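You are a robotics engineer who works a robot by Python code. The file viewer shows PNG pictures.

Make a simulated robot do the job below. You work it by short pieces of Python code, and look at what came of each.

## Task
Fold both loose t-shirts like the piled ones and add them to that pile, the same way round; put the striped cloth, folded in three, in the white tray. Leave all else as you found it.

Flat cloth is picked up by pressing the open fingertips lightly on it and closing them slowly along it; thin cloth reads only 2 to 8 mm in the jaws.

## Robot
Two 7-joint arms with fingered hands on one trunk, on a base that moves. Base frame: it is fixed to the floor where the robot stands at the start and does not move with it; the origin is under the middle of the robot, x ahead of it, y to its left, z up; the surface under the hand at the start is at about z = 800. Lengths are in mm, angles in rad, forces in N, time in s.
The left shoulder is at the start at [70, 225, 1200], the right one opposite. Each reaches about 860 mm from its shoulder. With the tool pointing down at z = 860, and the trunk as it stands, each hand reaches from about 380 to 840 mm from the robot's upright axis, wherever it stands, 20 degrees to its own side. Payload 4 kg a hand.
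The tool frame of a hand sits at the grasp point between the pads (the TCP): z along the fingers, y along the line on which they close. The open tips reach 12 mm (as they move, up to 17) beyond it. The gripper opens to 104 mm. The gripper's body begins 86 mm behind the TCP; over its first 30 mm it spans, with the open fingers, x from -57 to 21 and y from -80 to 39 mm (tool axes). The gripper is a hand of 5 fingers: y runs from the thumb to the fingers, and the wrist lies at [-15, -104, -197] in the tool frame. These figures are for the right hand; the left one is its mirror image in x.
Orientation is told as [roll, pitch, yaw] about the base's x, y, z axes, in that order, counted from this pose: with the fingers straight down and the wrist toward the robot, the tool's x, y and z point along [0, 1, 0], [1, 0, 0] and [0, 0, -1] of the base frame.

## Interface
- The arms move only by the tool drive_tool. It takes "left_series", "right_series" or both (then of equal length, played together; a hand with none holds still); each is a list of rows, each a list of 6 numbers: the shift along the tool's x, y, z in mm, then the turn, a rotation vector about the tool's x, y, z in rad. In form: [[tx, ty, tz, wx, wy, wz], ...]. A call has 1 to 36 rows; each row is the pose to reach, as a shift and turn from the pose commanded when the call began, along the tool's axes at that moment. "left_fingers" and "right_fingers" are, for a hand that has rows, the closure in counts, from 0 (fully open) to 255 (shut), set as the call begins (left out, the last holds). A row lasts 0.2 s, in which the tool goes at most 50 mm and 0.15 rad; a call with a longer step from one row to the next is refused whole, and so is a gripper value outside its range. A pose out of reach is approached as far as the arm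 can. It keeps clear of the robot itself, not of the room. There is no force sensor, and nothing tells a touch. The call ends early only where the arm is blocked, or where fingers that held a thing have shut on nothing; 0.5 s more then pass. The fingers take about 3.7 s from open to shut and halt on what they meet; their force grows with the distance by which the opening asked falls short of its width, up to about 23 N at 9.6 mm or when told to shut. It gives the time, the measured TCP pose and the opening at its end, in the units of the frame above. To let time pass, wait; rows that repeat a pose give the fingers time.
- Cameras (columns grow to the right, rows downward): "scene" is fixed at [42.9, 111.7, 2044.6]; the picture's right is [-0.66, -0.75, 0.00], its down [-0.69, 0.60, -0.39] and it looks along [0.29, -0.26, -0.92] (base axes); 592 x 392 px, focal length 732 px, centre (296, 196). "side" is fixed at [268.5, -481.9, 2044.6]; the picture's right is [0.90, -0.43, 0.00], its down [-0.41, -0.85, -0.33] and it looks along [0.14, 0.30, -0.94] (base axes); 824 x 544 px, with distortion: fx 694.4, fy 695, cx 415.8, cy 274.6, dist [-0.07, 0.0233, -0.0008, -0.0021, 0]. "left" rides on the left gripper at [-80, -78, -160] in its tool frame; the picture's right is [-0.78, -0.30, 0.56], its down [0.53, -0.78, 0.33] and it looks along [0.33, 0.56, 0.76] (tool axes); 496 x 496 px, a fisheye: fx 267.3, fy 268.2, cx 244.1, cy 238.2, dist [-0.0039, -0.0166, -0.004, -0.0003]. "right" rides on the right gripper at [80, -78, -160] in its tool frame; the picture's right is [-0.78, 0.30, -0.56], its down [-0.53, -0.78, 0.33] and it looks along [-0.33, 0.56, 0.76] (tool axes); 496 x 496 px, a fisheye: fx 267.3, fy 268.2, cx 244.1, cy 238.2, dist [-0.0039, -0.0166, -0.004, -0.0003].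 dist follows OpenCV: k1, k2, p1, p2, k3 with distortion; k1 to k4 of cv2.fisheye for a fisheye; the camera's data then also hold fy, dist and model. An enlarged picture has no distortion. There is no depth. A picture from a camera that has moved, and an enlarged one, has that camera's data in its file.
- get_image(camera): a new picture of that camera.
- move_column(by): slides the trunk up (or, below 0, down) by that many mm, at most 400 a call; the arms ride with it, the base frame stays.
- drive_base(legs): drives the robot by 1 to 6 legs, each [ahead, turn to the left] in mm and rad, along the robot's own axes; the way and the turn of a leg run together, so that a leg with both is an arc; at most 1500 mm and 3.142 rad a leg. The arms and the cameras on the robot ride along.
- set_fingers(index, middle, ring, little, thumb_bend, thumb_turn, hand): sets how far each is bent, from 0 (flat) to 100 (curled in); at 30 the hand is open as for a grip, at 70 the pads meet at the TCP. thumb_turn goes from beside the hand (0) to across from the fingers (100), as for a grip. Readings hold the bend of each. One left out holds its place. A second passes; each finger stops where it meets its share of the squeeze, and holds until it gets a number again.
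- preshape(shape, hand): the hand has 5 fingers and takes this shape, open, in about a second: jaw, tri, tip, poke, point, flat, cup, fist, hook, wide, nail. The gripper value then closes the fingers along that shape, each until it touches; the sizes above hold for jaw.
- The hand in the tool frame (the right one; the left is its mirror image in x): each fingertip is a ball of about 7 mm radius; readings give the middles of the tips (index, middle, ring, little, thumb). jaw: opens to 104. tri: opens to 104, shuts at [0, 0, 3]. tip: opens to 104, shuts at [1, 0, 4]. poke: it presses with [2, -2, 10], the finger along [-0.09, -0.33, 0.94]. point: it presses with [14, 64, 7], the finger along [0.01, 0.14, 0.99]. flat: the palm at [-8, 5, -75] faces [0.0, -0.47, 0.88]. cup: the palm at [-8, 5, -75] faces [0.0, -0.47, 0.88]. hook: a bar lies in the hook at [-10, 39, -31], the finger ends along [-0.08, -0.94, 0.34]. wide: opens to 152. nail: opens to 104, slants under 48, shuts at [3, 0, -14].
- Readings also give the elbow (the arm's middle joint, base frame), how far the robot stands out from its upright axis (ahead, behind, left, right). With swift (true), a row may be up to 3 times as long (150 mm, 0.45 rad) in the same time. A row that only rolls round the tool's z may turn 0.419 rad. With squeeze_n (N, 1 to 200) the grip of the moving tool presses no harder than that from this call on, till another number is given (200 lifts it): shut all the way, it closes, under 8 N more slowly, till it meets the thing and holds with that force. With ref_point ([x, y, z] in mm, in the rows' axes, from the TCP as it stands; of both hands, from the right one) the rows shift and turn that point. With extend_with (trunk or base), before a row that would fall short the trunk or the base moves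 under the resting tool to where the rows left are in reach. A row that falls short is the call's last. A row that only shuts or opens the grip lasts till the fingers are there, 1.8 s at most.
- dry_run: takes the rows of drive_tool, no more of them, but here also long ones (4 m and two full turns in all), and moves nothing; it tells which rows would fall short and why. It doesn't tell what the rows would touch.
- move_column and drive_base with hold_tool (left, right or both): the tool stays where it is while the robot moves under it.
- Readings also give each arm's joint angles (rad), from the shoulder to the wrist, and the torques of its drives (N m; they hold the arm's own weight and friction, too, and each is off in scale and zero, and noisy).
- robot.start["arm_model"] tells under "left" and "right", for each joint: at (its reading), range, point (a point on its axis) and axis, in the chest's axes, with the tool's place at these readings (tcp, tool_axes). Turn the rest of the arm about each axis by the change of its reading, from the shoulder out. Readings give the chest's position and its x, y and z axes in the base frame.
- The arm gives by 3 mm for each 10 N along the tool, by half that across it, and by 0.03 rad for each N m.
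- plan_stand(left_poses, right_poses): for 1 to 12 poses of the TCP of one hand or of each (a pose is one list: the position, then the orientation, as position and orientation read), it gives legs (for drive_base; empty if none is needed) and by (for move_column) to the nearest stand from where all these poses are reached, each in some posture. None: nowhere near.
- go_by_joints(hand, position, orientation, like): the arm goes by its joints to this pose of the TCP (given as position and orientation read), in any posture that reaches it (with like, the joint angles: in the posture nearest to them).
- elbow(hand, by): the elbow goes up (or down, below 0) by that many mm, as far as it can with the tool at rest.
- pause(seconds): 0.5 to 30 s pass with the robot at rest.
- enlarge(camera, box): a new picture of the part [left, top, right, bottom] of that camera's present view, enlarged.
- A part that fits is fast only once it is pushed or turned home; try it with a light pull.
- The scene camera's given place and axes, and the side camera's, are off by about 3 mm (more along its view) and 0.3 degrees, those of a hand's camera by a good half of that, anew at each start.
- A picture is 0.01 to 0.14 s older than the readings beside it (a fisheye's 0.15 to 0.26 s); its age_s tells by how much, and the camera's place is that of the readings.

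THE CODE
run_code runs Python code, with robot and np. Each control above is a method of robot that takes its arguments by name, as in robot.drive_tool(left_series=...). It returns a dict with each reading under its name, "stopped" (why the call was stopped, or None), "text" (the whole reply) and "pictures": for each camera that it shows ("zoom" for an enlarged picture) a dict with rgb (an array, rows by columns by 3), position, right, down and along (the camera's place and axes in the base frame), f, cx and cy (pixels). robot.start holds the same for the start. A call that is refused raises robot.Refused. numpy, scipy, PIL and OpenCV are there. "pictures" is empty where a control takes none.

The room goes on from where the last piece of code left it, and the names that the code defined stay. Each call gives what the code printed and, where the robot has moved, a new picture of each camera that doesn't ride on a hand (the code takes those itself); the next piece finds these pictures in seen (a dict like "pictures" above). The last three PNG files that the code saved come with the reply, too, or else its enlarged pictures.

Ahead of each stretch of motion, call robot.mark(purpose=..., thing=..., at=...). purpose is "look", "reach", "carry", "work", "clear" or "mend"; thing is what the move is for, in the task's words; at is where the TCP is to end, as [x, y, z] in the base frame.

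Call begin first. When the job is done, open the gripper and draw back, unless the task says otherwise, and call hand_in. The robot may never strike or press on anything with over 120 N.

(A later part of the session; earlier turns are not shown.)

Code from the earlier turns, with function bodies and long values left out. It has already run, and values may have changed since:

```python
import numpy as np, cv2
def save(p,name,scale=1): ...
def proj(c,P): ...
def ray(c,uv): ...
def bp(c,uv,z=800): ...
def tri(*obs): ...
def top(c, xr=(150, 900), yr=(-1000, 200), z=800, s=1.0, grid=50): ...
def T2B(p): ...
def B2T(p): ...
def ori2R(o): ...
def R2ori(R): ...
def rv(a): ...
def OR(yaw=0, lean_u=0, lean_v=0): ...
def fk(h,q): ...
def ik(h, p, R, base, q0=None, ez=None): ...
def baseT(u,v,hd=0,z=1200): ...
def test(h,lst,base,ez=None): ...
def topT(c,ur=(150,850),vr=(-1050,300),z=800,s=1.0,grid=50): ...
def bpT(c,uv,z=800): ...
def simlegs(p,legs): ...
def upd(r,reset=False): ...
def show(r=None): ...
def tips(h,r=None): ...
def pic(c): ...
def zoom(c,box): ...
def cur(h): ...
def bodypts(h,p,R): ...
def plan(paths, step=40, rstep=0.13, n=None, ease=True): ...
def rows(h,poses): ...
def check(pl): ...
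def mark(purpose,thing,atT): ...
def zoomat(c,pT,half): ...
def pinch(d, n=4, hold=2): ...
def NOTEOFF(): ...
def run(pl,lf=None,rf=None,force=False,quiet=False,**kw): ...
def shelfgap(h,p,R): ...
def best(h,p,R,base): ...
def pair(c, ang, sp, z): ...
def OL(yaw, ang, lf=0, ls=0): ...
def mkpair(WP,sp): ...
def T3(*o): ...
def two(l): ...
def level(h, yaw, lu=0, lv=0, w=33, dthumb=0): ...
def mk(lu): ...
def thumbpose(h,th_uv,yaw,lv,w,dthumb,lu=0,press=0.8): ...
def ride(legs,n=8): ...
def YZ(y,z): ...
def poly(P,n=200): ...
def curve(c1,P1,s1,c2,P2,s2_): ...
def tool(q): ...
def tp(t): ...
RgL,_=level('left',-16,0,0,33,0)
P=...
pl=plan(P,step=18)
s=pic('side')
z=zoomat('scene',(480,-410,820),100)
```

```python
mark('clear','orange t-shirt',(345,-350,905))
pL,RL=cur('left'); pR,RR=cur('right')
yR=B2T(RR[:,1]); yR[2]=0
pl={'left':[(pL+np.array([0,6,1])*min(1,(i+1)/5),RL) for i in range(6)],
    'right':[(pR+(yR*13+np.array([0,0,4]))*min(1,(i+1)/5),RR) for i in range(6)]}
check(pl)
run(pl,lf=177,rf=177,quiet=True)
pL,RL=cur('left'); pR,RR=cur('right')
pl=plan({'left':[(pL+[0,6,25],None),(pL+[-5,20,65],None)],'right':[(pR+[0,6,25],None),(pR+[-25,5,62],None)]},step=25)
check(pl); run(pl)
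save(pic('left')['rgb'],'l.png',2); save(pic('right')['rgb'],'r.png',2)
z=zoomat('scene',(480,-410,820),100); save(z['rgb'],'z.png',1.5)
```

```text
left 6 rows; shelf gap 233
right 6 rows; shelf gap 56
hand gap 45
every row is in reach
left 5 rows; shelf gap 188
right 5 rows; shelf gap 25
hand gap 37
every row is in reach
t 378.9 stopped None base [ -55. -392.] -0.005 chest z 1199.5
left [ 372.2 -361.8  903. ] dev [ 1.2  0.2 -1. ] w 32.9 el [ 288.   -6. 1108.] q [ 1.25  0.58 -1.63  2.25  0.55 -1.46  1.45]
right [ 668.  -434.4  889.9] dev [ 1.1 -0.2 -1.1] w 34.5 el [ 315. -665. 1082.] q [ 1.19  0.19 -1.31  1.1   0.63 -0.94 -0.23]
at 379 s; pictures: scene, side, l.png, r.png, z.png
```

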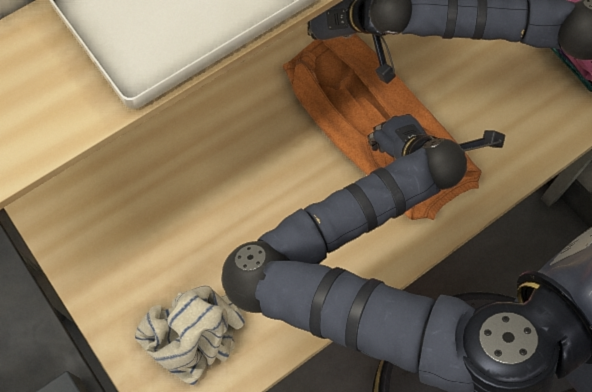

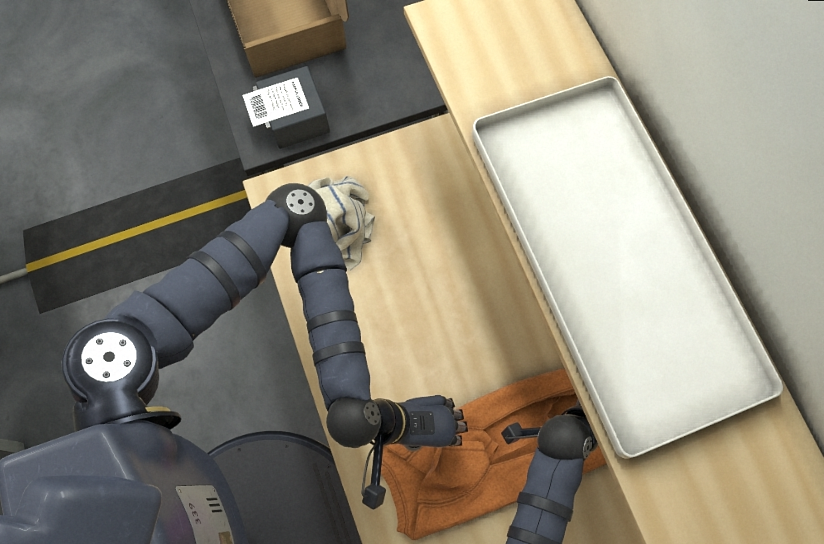

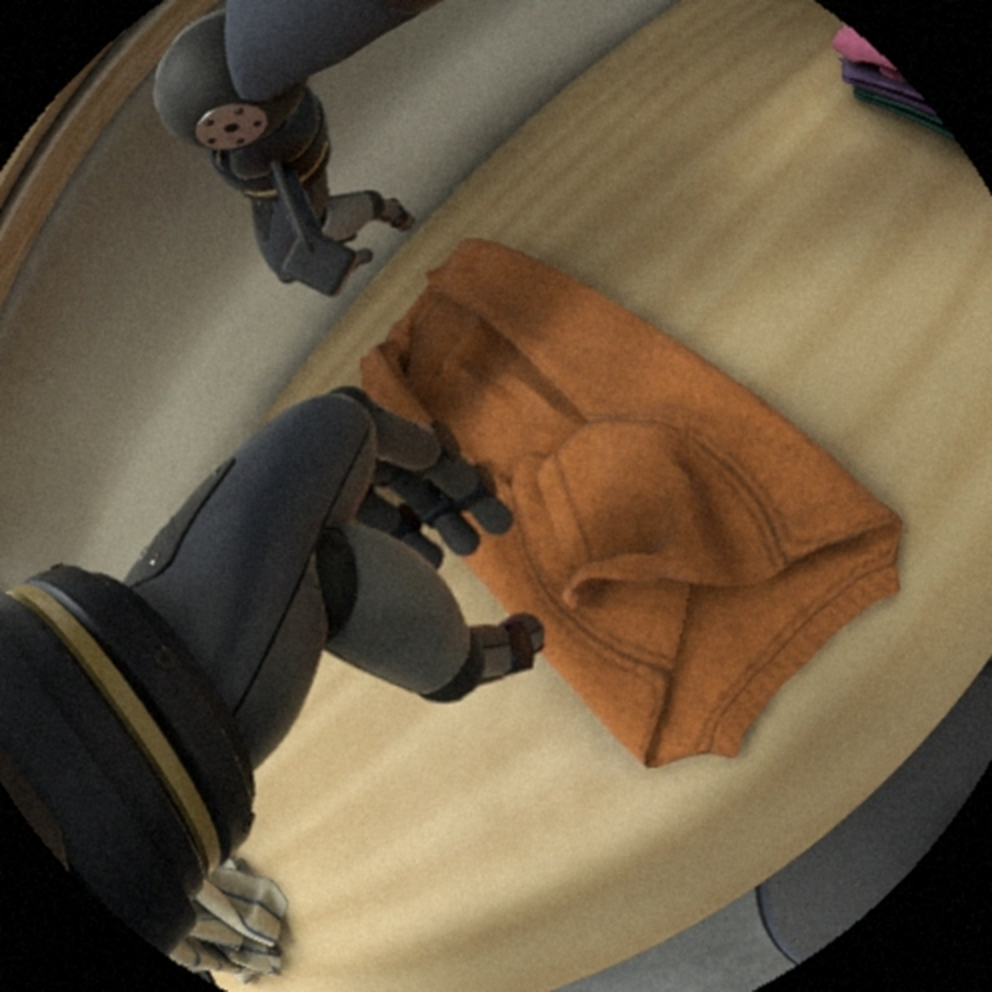

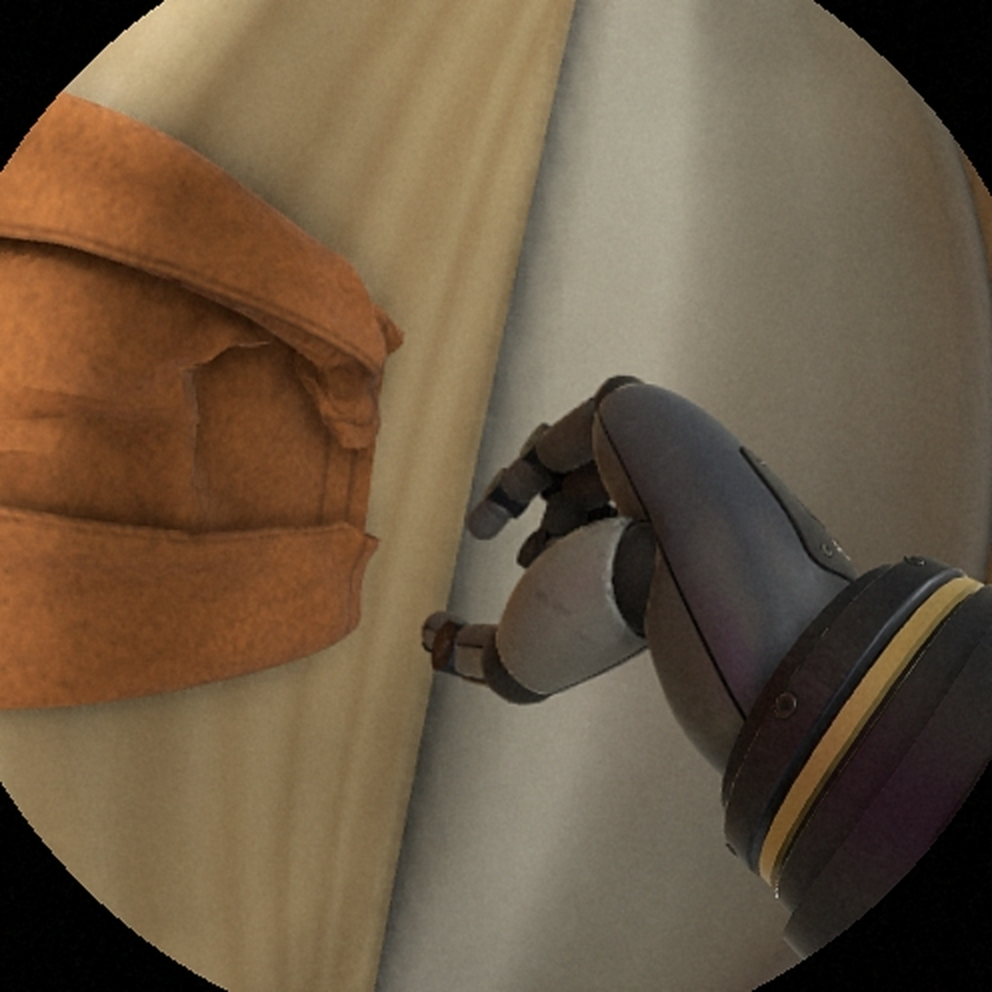

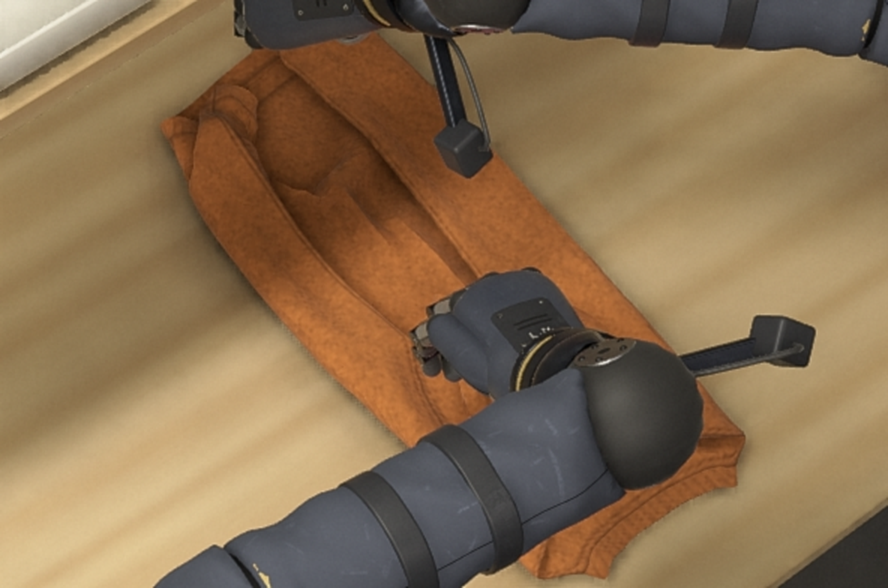

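```python
l=pic('left'); 
save(topT(l,(230,520),(-560,-270),808,3.0,20),'l.png',1)
z=zoomat('side',(330,-415,810),70); save(topT(z,(230,520),(-560,-270),808,3.0,20),'s.png',1)
r=pic('right'); save(topT(r,(480,770),(-560,-270),812,3.0,20),'r.png',1)
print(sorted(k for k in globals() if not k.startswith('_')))
```

```text
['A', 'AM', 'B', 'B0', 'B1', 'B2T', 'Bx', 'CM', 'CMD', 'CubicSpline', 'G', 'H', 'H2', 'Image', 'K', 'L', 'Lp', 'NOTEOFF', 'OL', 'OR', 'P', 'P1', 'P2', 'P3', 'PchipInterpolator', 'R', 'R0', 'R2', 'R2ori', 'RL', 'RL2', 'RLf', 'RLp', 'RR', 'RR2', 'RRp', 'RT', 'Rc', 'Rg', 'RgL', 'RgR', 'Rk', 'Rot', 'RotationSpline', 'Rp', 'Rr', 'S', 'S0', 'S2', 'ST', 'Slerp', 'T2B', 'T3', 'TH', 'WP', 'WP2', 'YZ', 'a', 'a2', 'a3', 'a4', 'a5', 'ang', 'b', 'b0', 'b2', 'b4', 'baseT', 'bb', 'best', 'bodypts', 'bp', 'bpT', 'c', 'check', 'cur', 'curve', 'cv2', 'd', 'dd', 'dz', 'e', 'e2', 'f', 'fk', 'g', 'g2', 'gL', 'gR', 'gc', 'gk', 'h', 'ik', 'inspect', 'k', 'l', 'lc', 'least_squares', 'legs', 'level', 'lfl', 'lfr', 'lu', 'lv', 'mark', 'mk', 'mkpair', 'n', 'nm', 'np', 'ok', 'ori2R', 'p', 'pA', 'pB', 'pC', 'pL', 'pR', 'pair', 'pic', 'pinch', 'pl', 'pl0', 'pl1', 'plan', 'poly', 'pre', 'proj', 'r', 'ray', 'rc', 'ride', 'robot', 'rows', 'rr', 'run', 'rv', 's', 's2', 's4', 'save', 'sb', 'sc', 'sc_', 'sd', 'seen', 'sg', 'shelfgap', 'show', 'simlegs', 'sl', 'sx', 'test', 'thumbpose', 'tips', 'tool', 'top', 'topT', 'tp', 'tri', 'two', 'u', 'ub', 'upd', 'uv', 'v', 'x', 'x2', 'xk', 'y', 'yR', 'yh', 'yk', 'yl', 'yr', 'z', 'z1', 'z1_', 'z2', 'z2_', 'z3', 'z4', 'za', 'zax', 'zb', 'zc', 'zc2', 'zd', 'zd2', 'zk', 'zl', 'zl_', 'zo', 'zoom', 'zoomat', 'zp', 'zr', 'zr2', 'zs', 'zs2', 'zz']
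at 379 s; pictures: l.png, s.png, r.png
```

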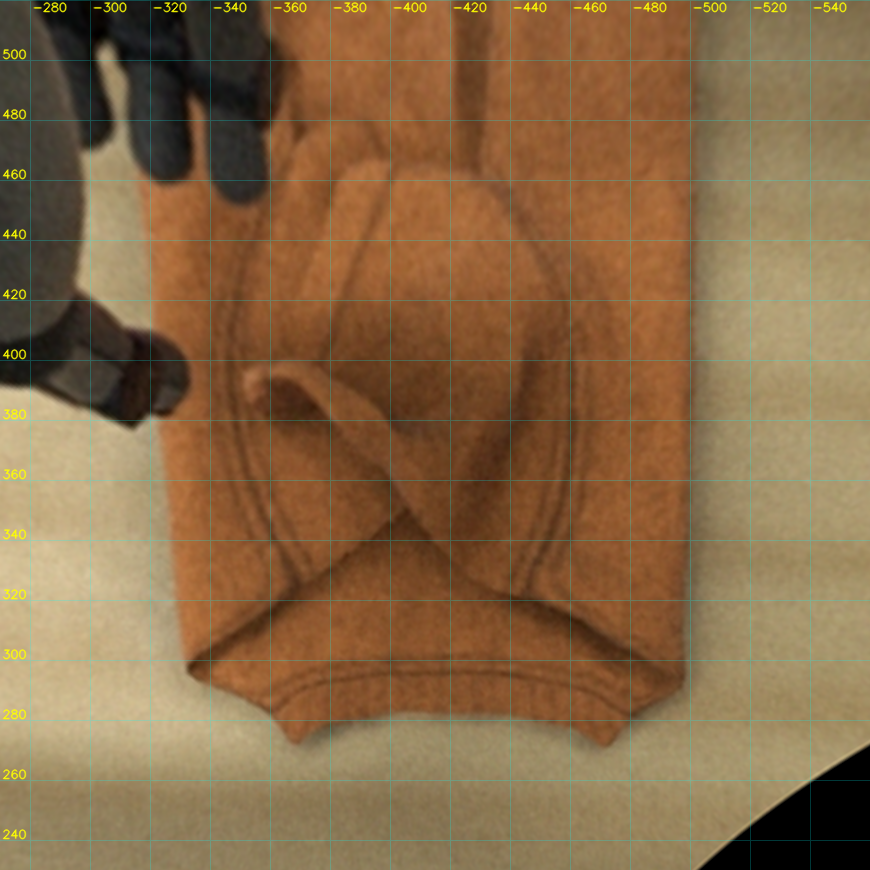

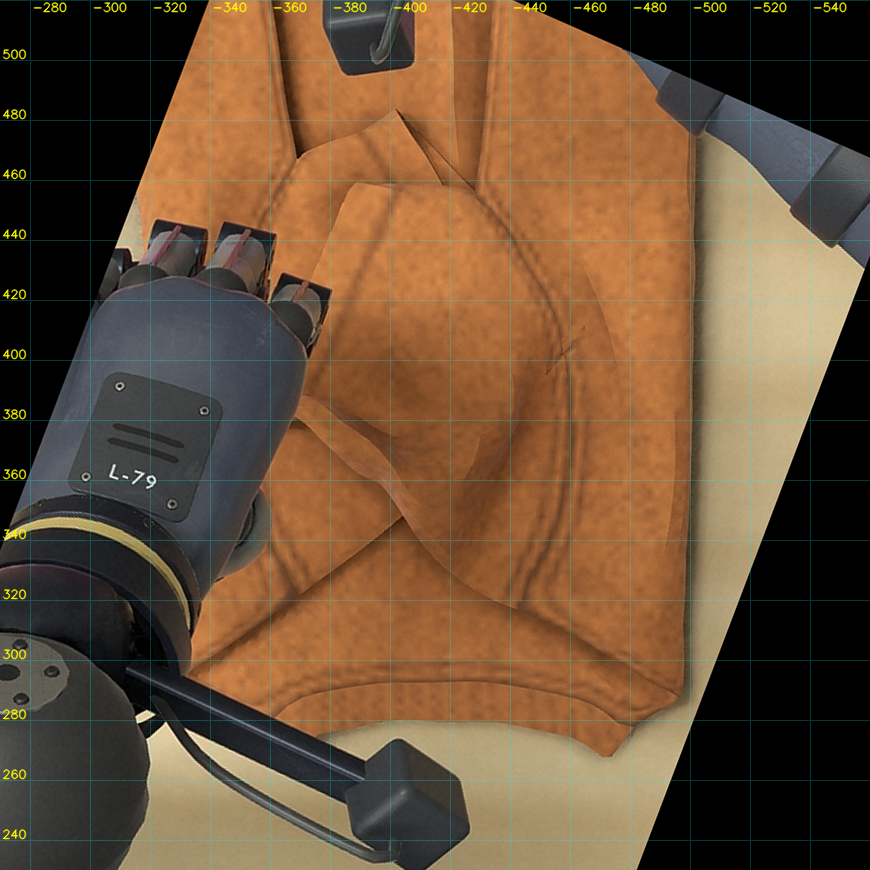

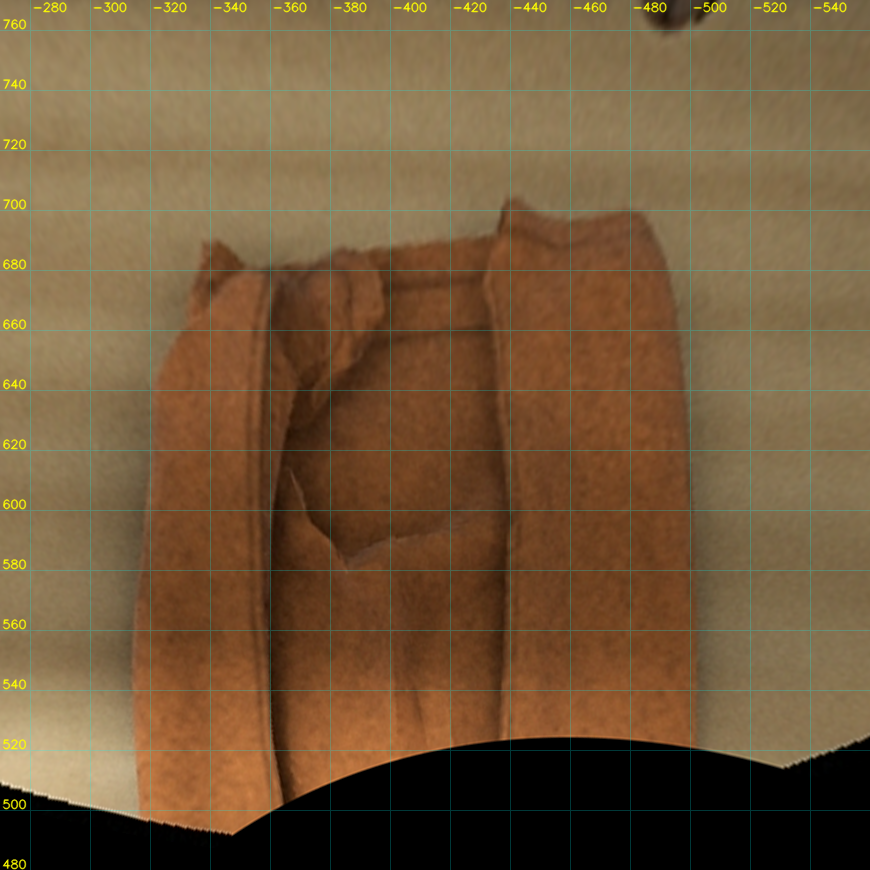

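```python
gL,RgL=thumbpose('left',(280,-333),-24,-7,54,-3)
gR,RgR=thumbpose('right',(274,-497),24,7,54,-3)
print(gL,gR)
pl=plan({'left':[((345,-335,900),OR(-20,0,-4)),(gL+[8,3,70],RgL),(gL+[0,0,35],RgL)],
         'right':[((520,-490,905),OR(42,14,-8)),(gR+[50,-10,75],OR(26,2,6)),(gR+[0,0,35],RgR)]})
check(pl)
pl2={'left':[(gL,RgL)],'right':[(gR,RgR)]}
check(pl2)
```

```text
[ 310.97816039 -346.21561098  813.14086683] [ 304.97816039 -483.78438902  813.14086683]
left 12 rows; shelf gap 190
right 12 rows; shelf gap 26
hand gap 39
every row is in reach
left 1 rows; shelf gap 295
right 1 rows; shelf gap 299
hand gap 42
every row is in reach
at 379 s; pictures: scene, side
```

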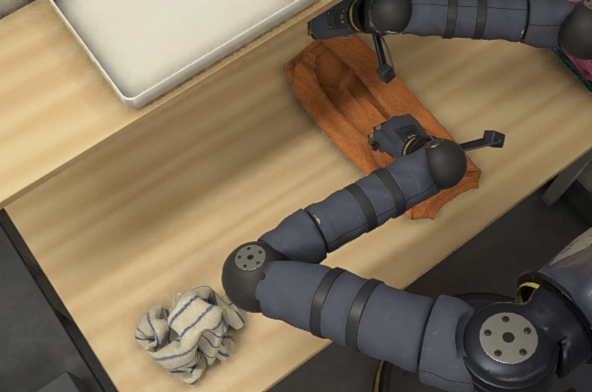

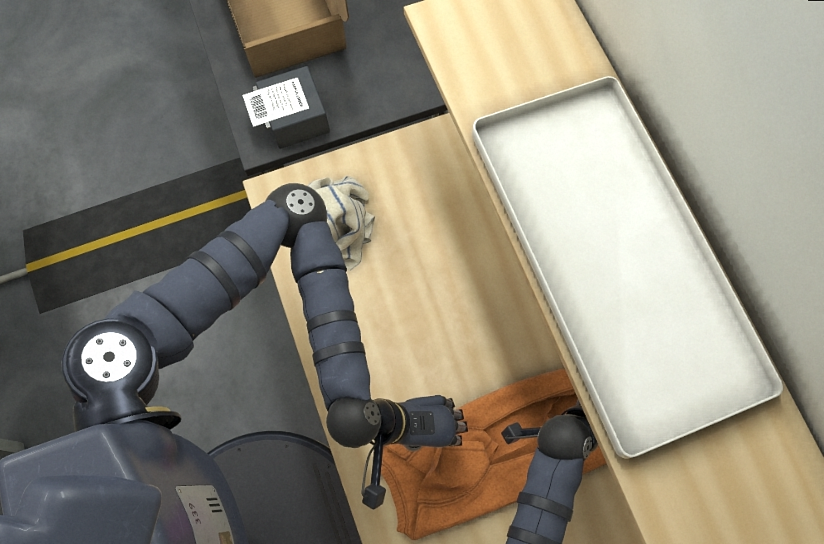

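```python
mark('reach','orange t-shirt',gR)
r=robot.preshape(shape='jaw',hand='right'); upd(r)
run(pl,lf=122,rf=122)
for h in('left','right'): print(np.round(tips(h)))
save(pic('left')['rgb'],'l.png',2); save(pic('right')['rgb'],'r.png',2)
```

```text
t 382.9 stopped None base [ -55. -392.] -0.005 chest z 1199.7
left [ 312.3 -345.9  847.1] dev [ 1.3  0.3 -1. ] w 53.0 el [ 232.   43. 1070.] q [ 1.04  0.76 -1.73  2.36  0.23 -1.21  1.44]
right [ 306.2 -483.9  847.7] dev [ 1.2 -0.1 -0.4] w 54.3 el [ 115. -858.  997.] q [ 0.44  0.86 -1.09  2.41  0.28 -1.2   0.97]
[[ 341. -366.  846.]
 [ 348. -349.  844.]
 [ 355. -334.  847.]
 [ 363. -321.  858.]
 [ 280. -332.  842.]]
[[ 335. -465.  847.]
 [ 342. -479.  845.]
 [ 350. -494.  847.]
 [ 356. -509.  858.]
 [ 274. -497.  841.]]
at 383 s; pictures: scene, side, l.png, r.png
```

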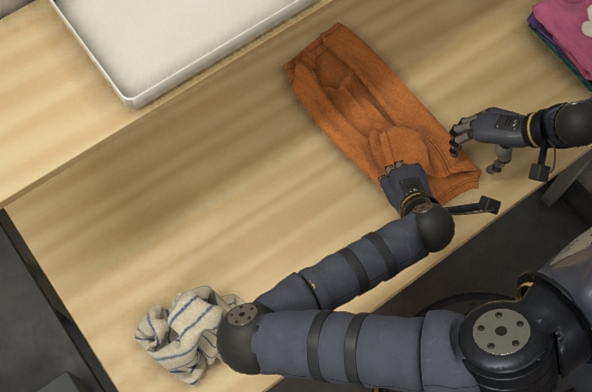

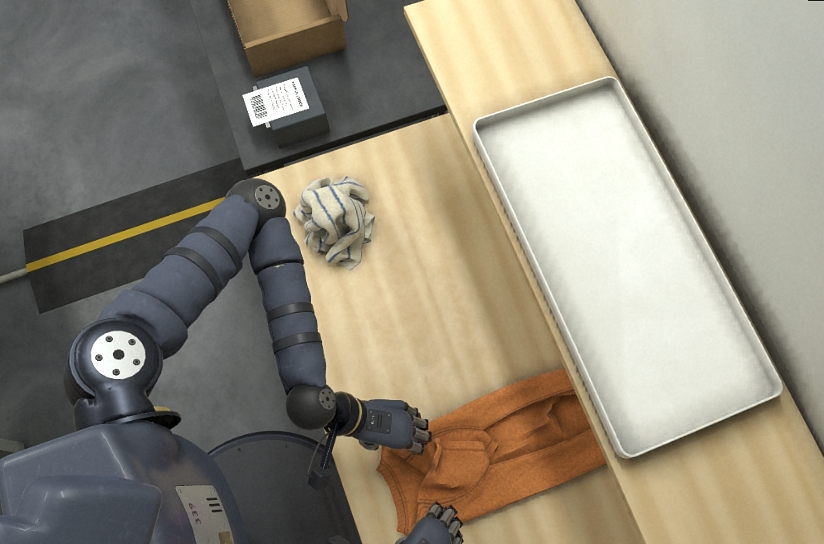

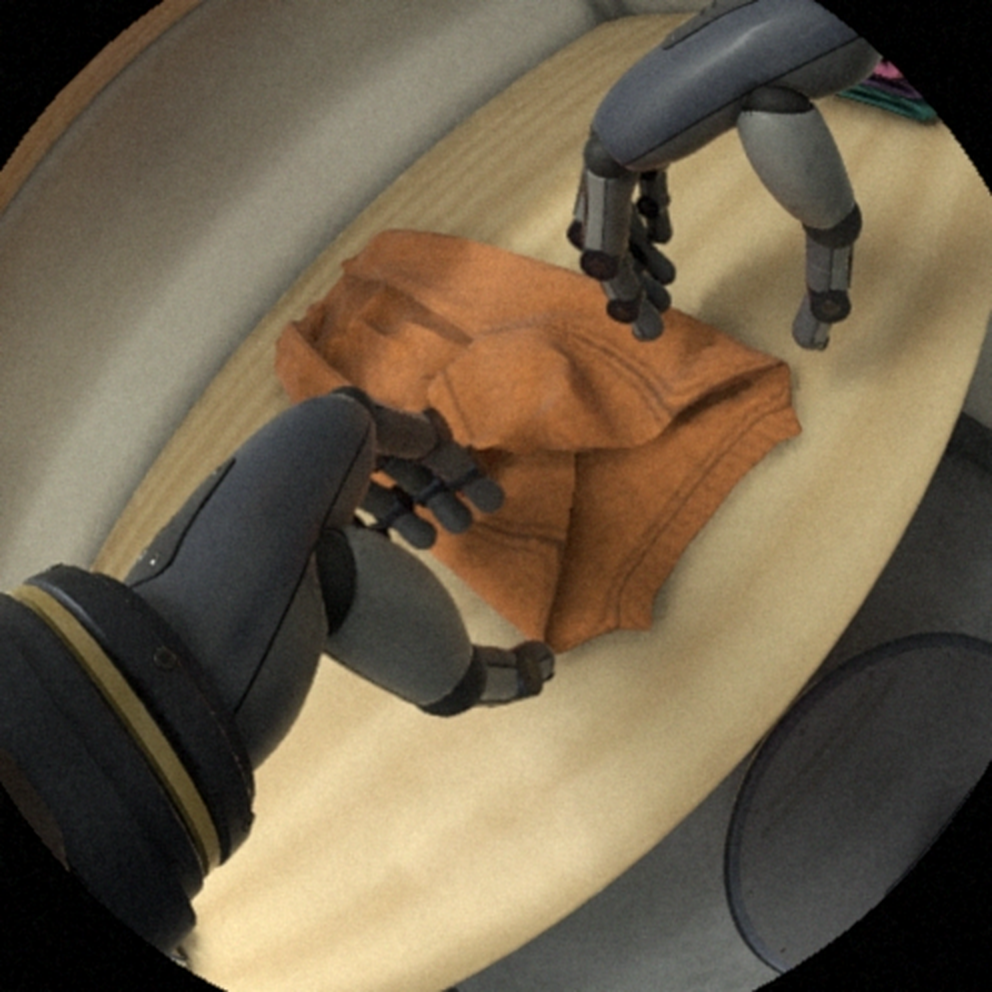

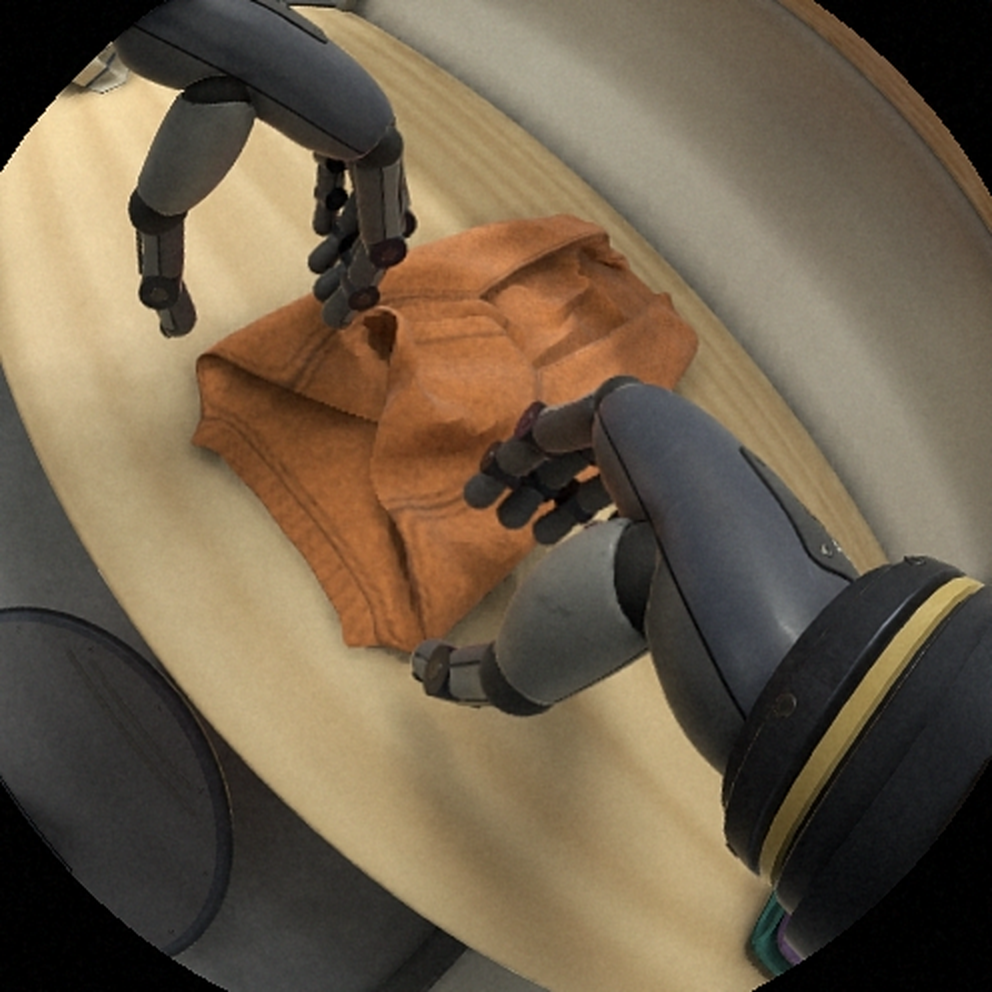

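```python
pl=plan({'left':[(gL+[-1,0,0],RgL)],'right':[(gR+[-1,0,0],RgR)]},step=14)
run(pl,quiet=True)
for h in('left','right'): print(np.round(tips(h),1))
d={}
for h in('left','right'):
    y=B2T(cur(h)[1][:,1]); y[2]=0; y/=np.linalg.norm(y); d[h]=y*14+[0,0,-1]
pinch(d,n=9,hold=2)
mark('work','orange t-shirt',(340,-414,1025))
pL,RL=cur('left'); pR,RR=cur('right')
pl=plan({'left':[(pL+[2,2,45],None)],'right':[(pR+[2,-2,45],None)]},step=14)
run(pl)
save(pic('left')['rgb'],'l.png',2); save(pic('right')['rgb'],'r.png',2)
```

```text
[[ 340.2 -366.3  813.9]
 [ 347.2 -349.9  811.9]
 [ 353.8 -334.6  814.2]
 [ 362.  -321.6  825.2]
 [ 279.2 -332.7  809.1]]
[[ 334.1 -464.6  813.7]
 [ 340.4 -479.9  812.2]
 [ 348.7 -494.4  814.1]
 [ 355.5 -509.4  825. ]
 [ 272.9 -497.3  808. ]]
t 387.0 stopped None base [ -55. -392.] -0.005 chest z 1198.9
left [ 324.2 -352.7  815. ] dev [ 1.4 -0.9  2.9] w 0.4 el [ 232.   34. 1057.] q [ 1.    0.73 -1.76  2.26  0.17 -1.14  1.46]
right [ 318.6 -477.1  814.8] dev [1.8 1.  2.7] w 0.0 el [ 114. -849.  986.] q [ 0.43  0.83 -1.13  2.3   0.22 -1.11  0.97]
t 388.4 stopped None base [ -55. -392.] -0.005 chest z 1199.6
left [ 326.  -349.8  856.1] dev [ 1.2  0.1 -1. ] w 0.0 el [ 241.   40. 1079.] q [ 1.09  0.75 -1.72  2.34  0.29 -1.2   1.44]
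right [ 319.8 -480.1  856.1] dev [ 1.  0. -1.] w 0.0 el [ 127. -853.  998.] q [ 0.49  0.84 -1.09  2.39  0.33 -1.22  0.96]
at 389 s; pictures: scene, side, l.png, r.png
```

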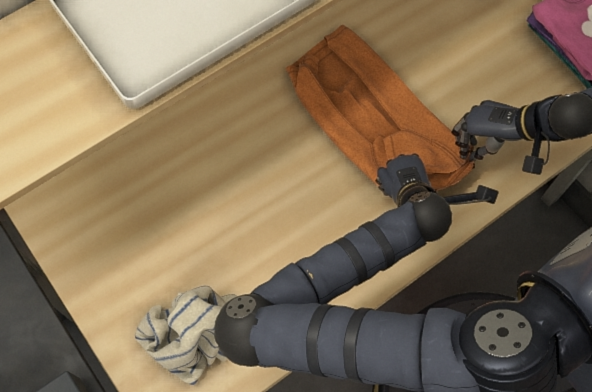

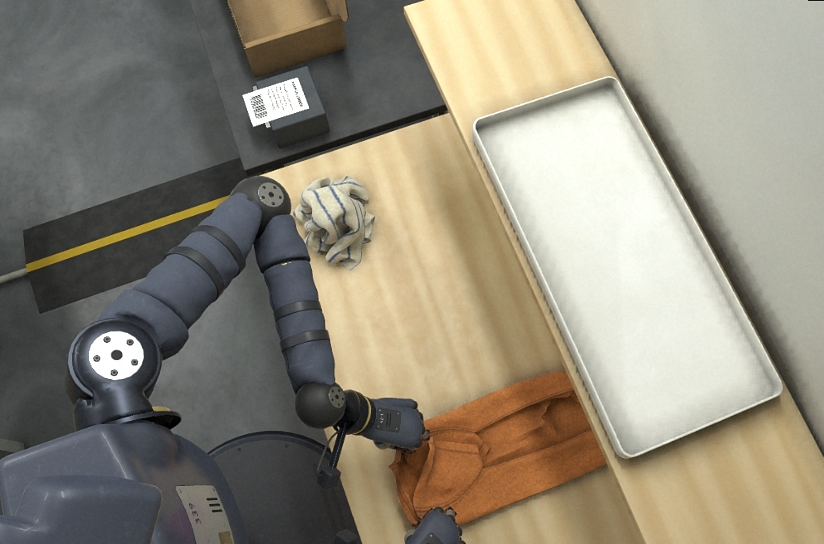

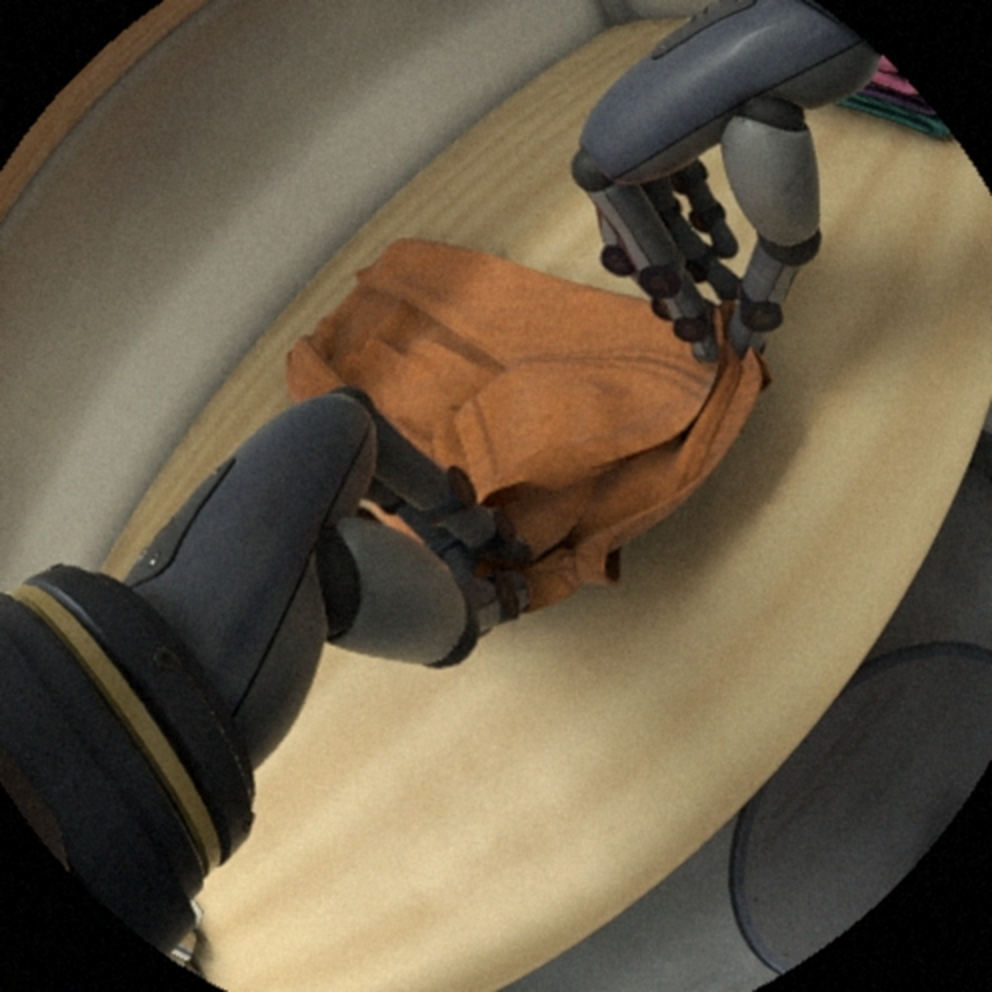

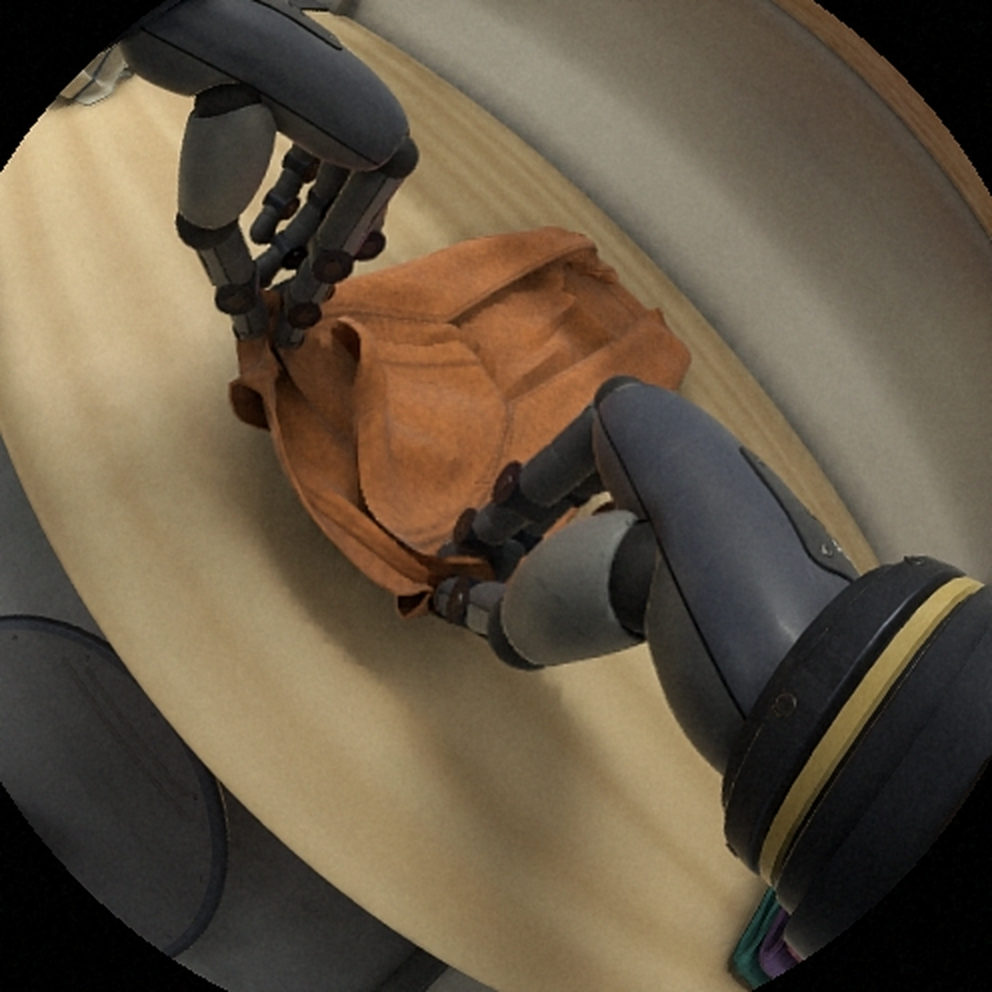

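```python
pl=plan(two([(326,-414,940,134,-30,30,-2,7),(340,-412,1025,136,-36,36,-4,7)]),step=28)
if check(pl):
    run(pl)
    r=robot.pause(seconds=0.6); upd(r)
    save(pic('left')['rgb'],'l.png',2); 
    save(topT(pic('right'),(330,720),(-560,-270),812,2.5,20),'r.png',1)
    z=zoomat('side',(470,-415,830),90); save(topT(z,(330,720),(-560,-270),812,2.5,20),'s.png',1)
```

```text
left 8 rows; shelf gap 153
right 8 rows; shelf gap 153
hand gap 38
every row is in reach
t 390.6 stopped None base [ -55. -392.] -0.005 chest z 1201.6
left [ 341.4 -344.  1024.8] dev [ 1.4  0.  -0.2] w 0.0 el [ 250.   63. 1197.] q [ 1.54  0.84 -1.48  2.38  1.13 -1.14  1.05]
right [ 341.6 -479.5 1024.5] dev [ 1.6  0.5 -0.5] w 0.0 el [ 214. -847. 1077.] q [ 0.97  0.8  -0.84  2.39  1.11 -1.46  0.75]
at 391 s; pictures: scene, side, l.png, r.png, s.png
```

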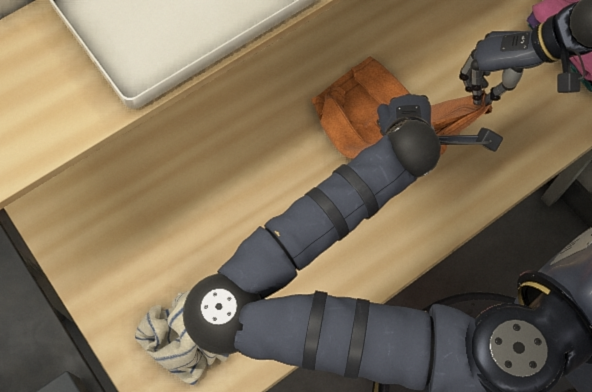

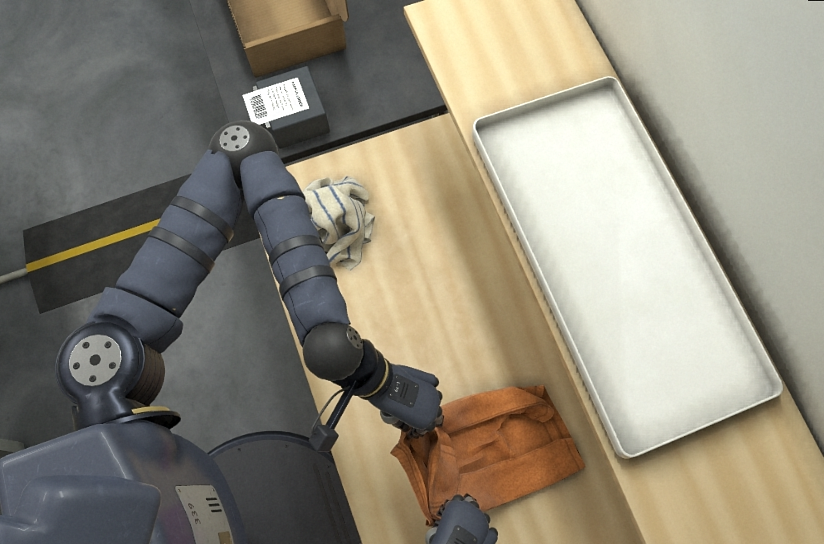

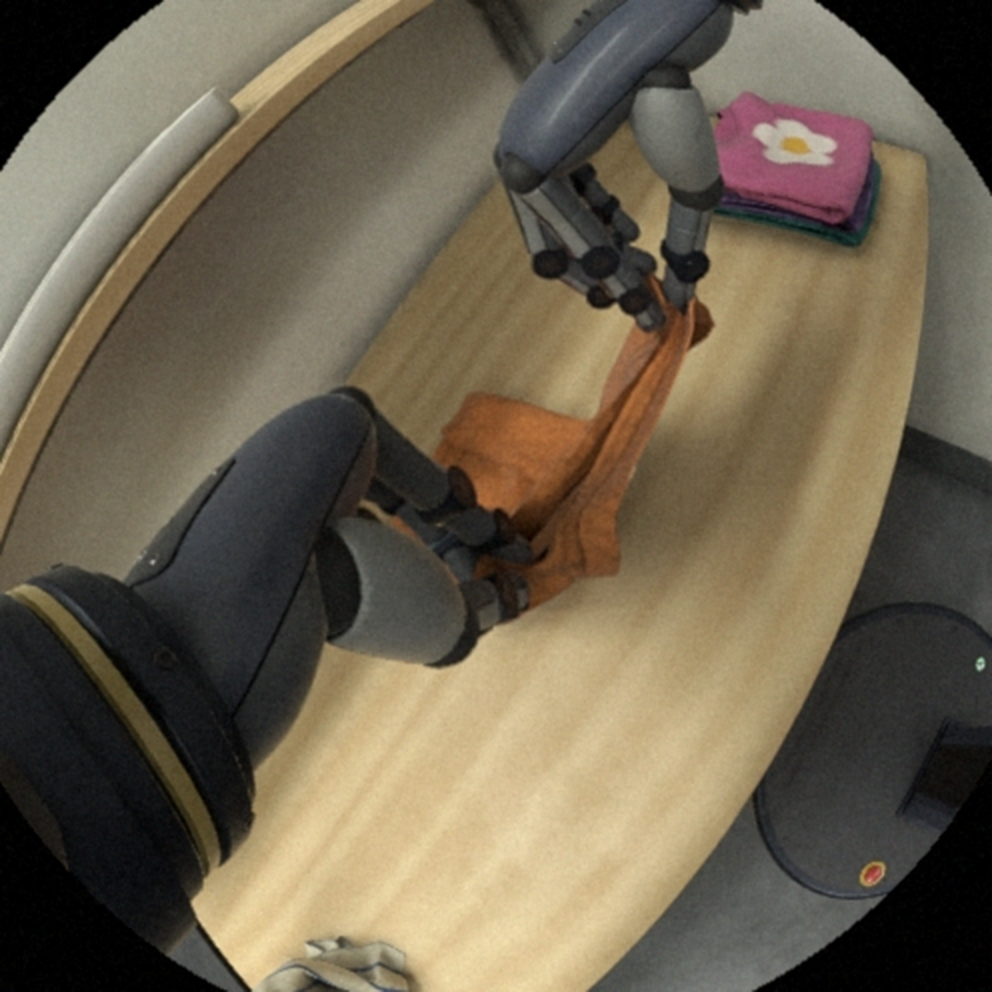

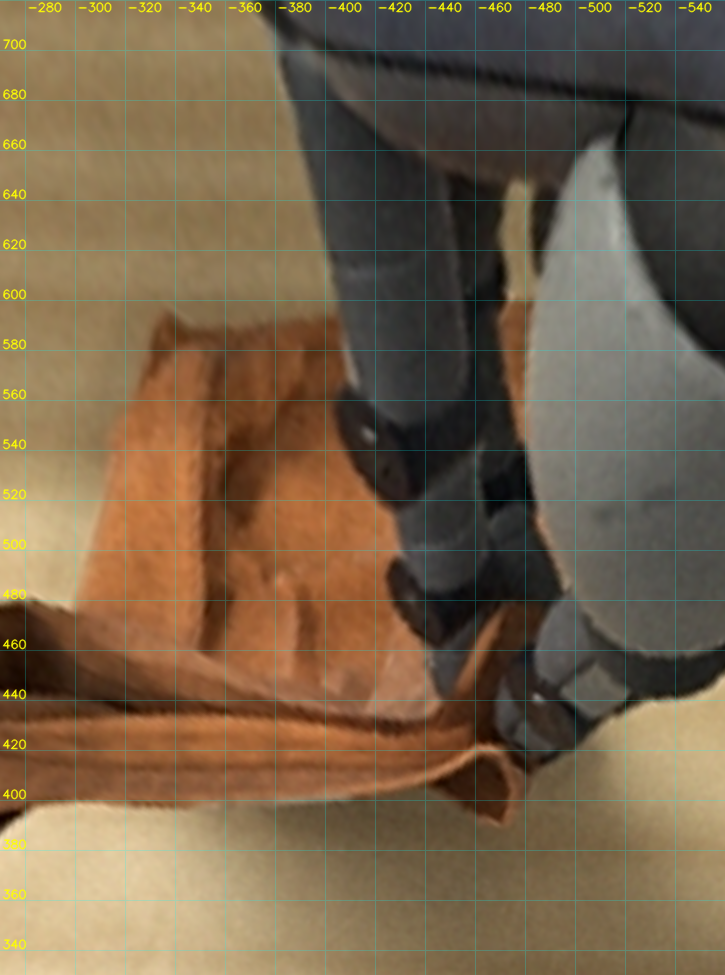

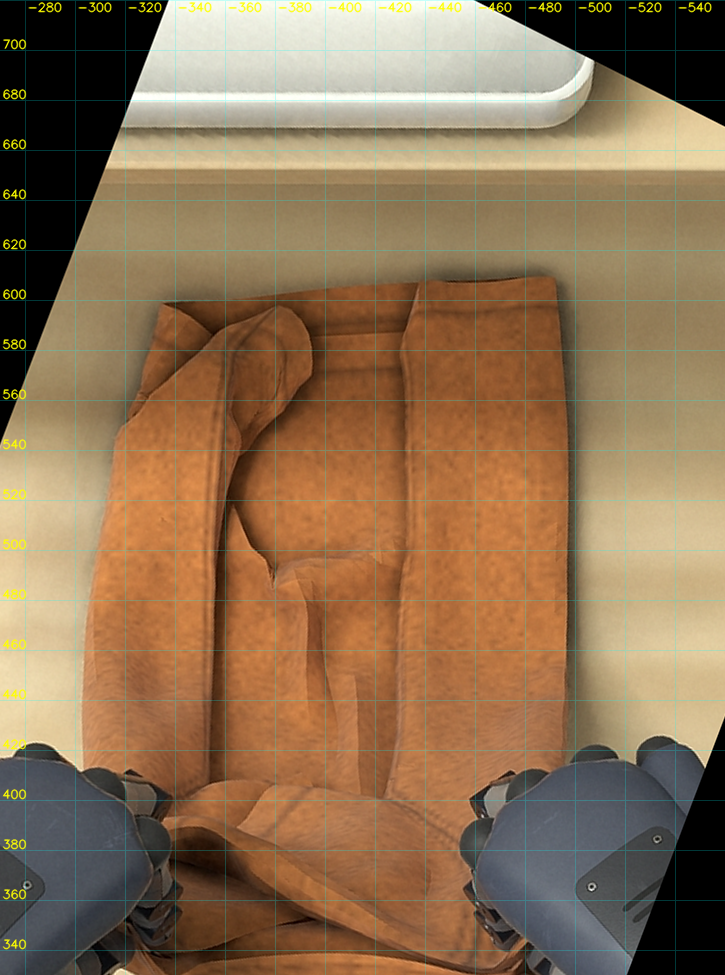

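```python
mark('work','orange t-shirt',(578,-413,836))
P=two([(422,-410,990,136,-33,33,-8,7),(502,-411,930,136,-30,30,-11,7),(555,-412,868,136,-27,27,-13,7),(578,-413,837,136,-25,25,-13,7)])
for i,k in enumerate([0.3,0.6,0.9,1]):
    P['left'][i]=(np.array(P['left'][i][0])+[-4*k,0,0],P['left'][i][1]); P['right'][i]=(np.array(P['right'][i][0])+[4*k,0,0],P['right'][i][1])
pl=plan(P,step=26)
if check(pl):
    run(pl)
    save(pic('left')['rgb'],'l.png',2); save(pic('right')['rgb'],'r.png',2)
    z=zoomat('side',(490,-415,830),90); save(topT(z,(330,720),(-560,-270),820,2.5,20),'s.png',1)
```

```text
left 14 rows; shelf gap 31
right 14 rows; shelf gap 27
hand gap 43
every row is in reach
t 394.5 stopped None base [ -55. -392.] -0.005 chest z 1199.1
left [ 575.5 -345.   835.8] dev [ 1.5  0.  -1.2] w 0.0 el [ 312.  -56. 1109.] q [ 1.28  0.41 -1.58  1.2   1.35 -0.83  0.45]
right [ 583.2 -480.5  835.9] dev [ 1.2  0.5 -1.1] w 0.0 el [ 276. -725. 1033.] q [ 0.98  0.37 -0.99  1.17  1.03 -1.12  0.22]
at 394 s; pictures: scene, side, l.png, r.png, s.png
```

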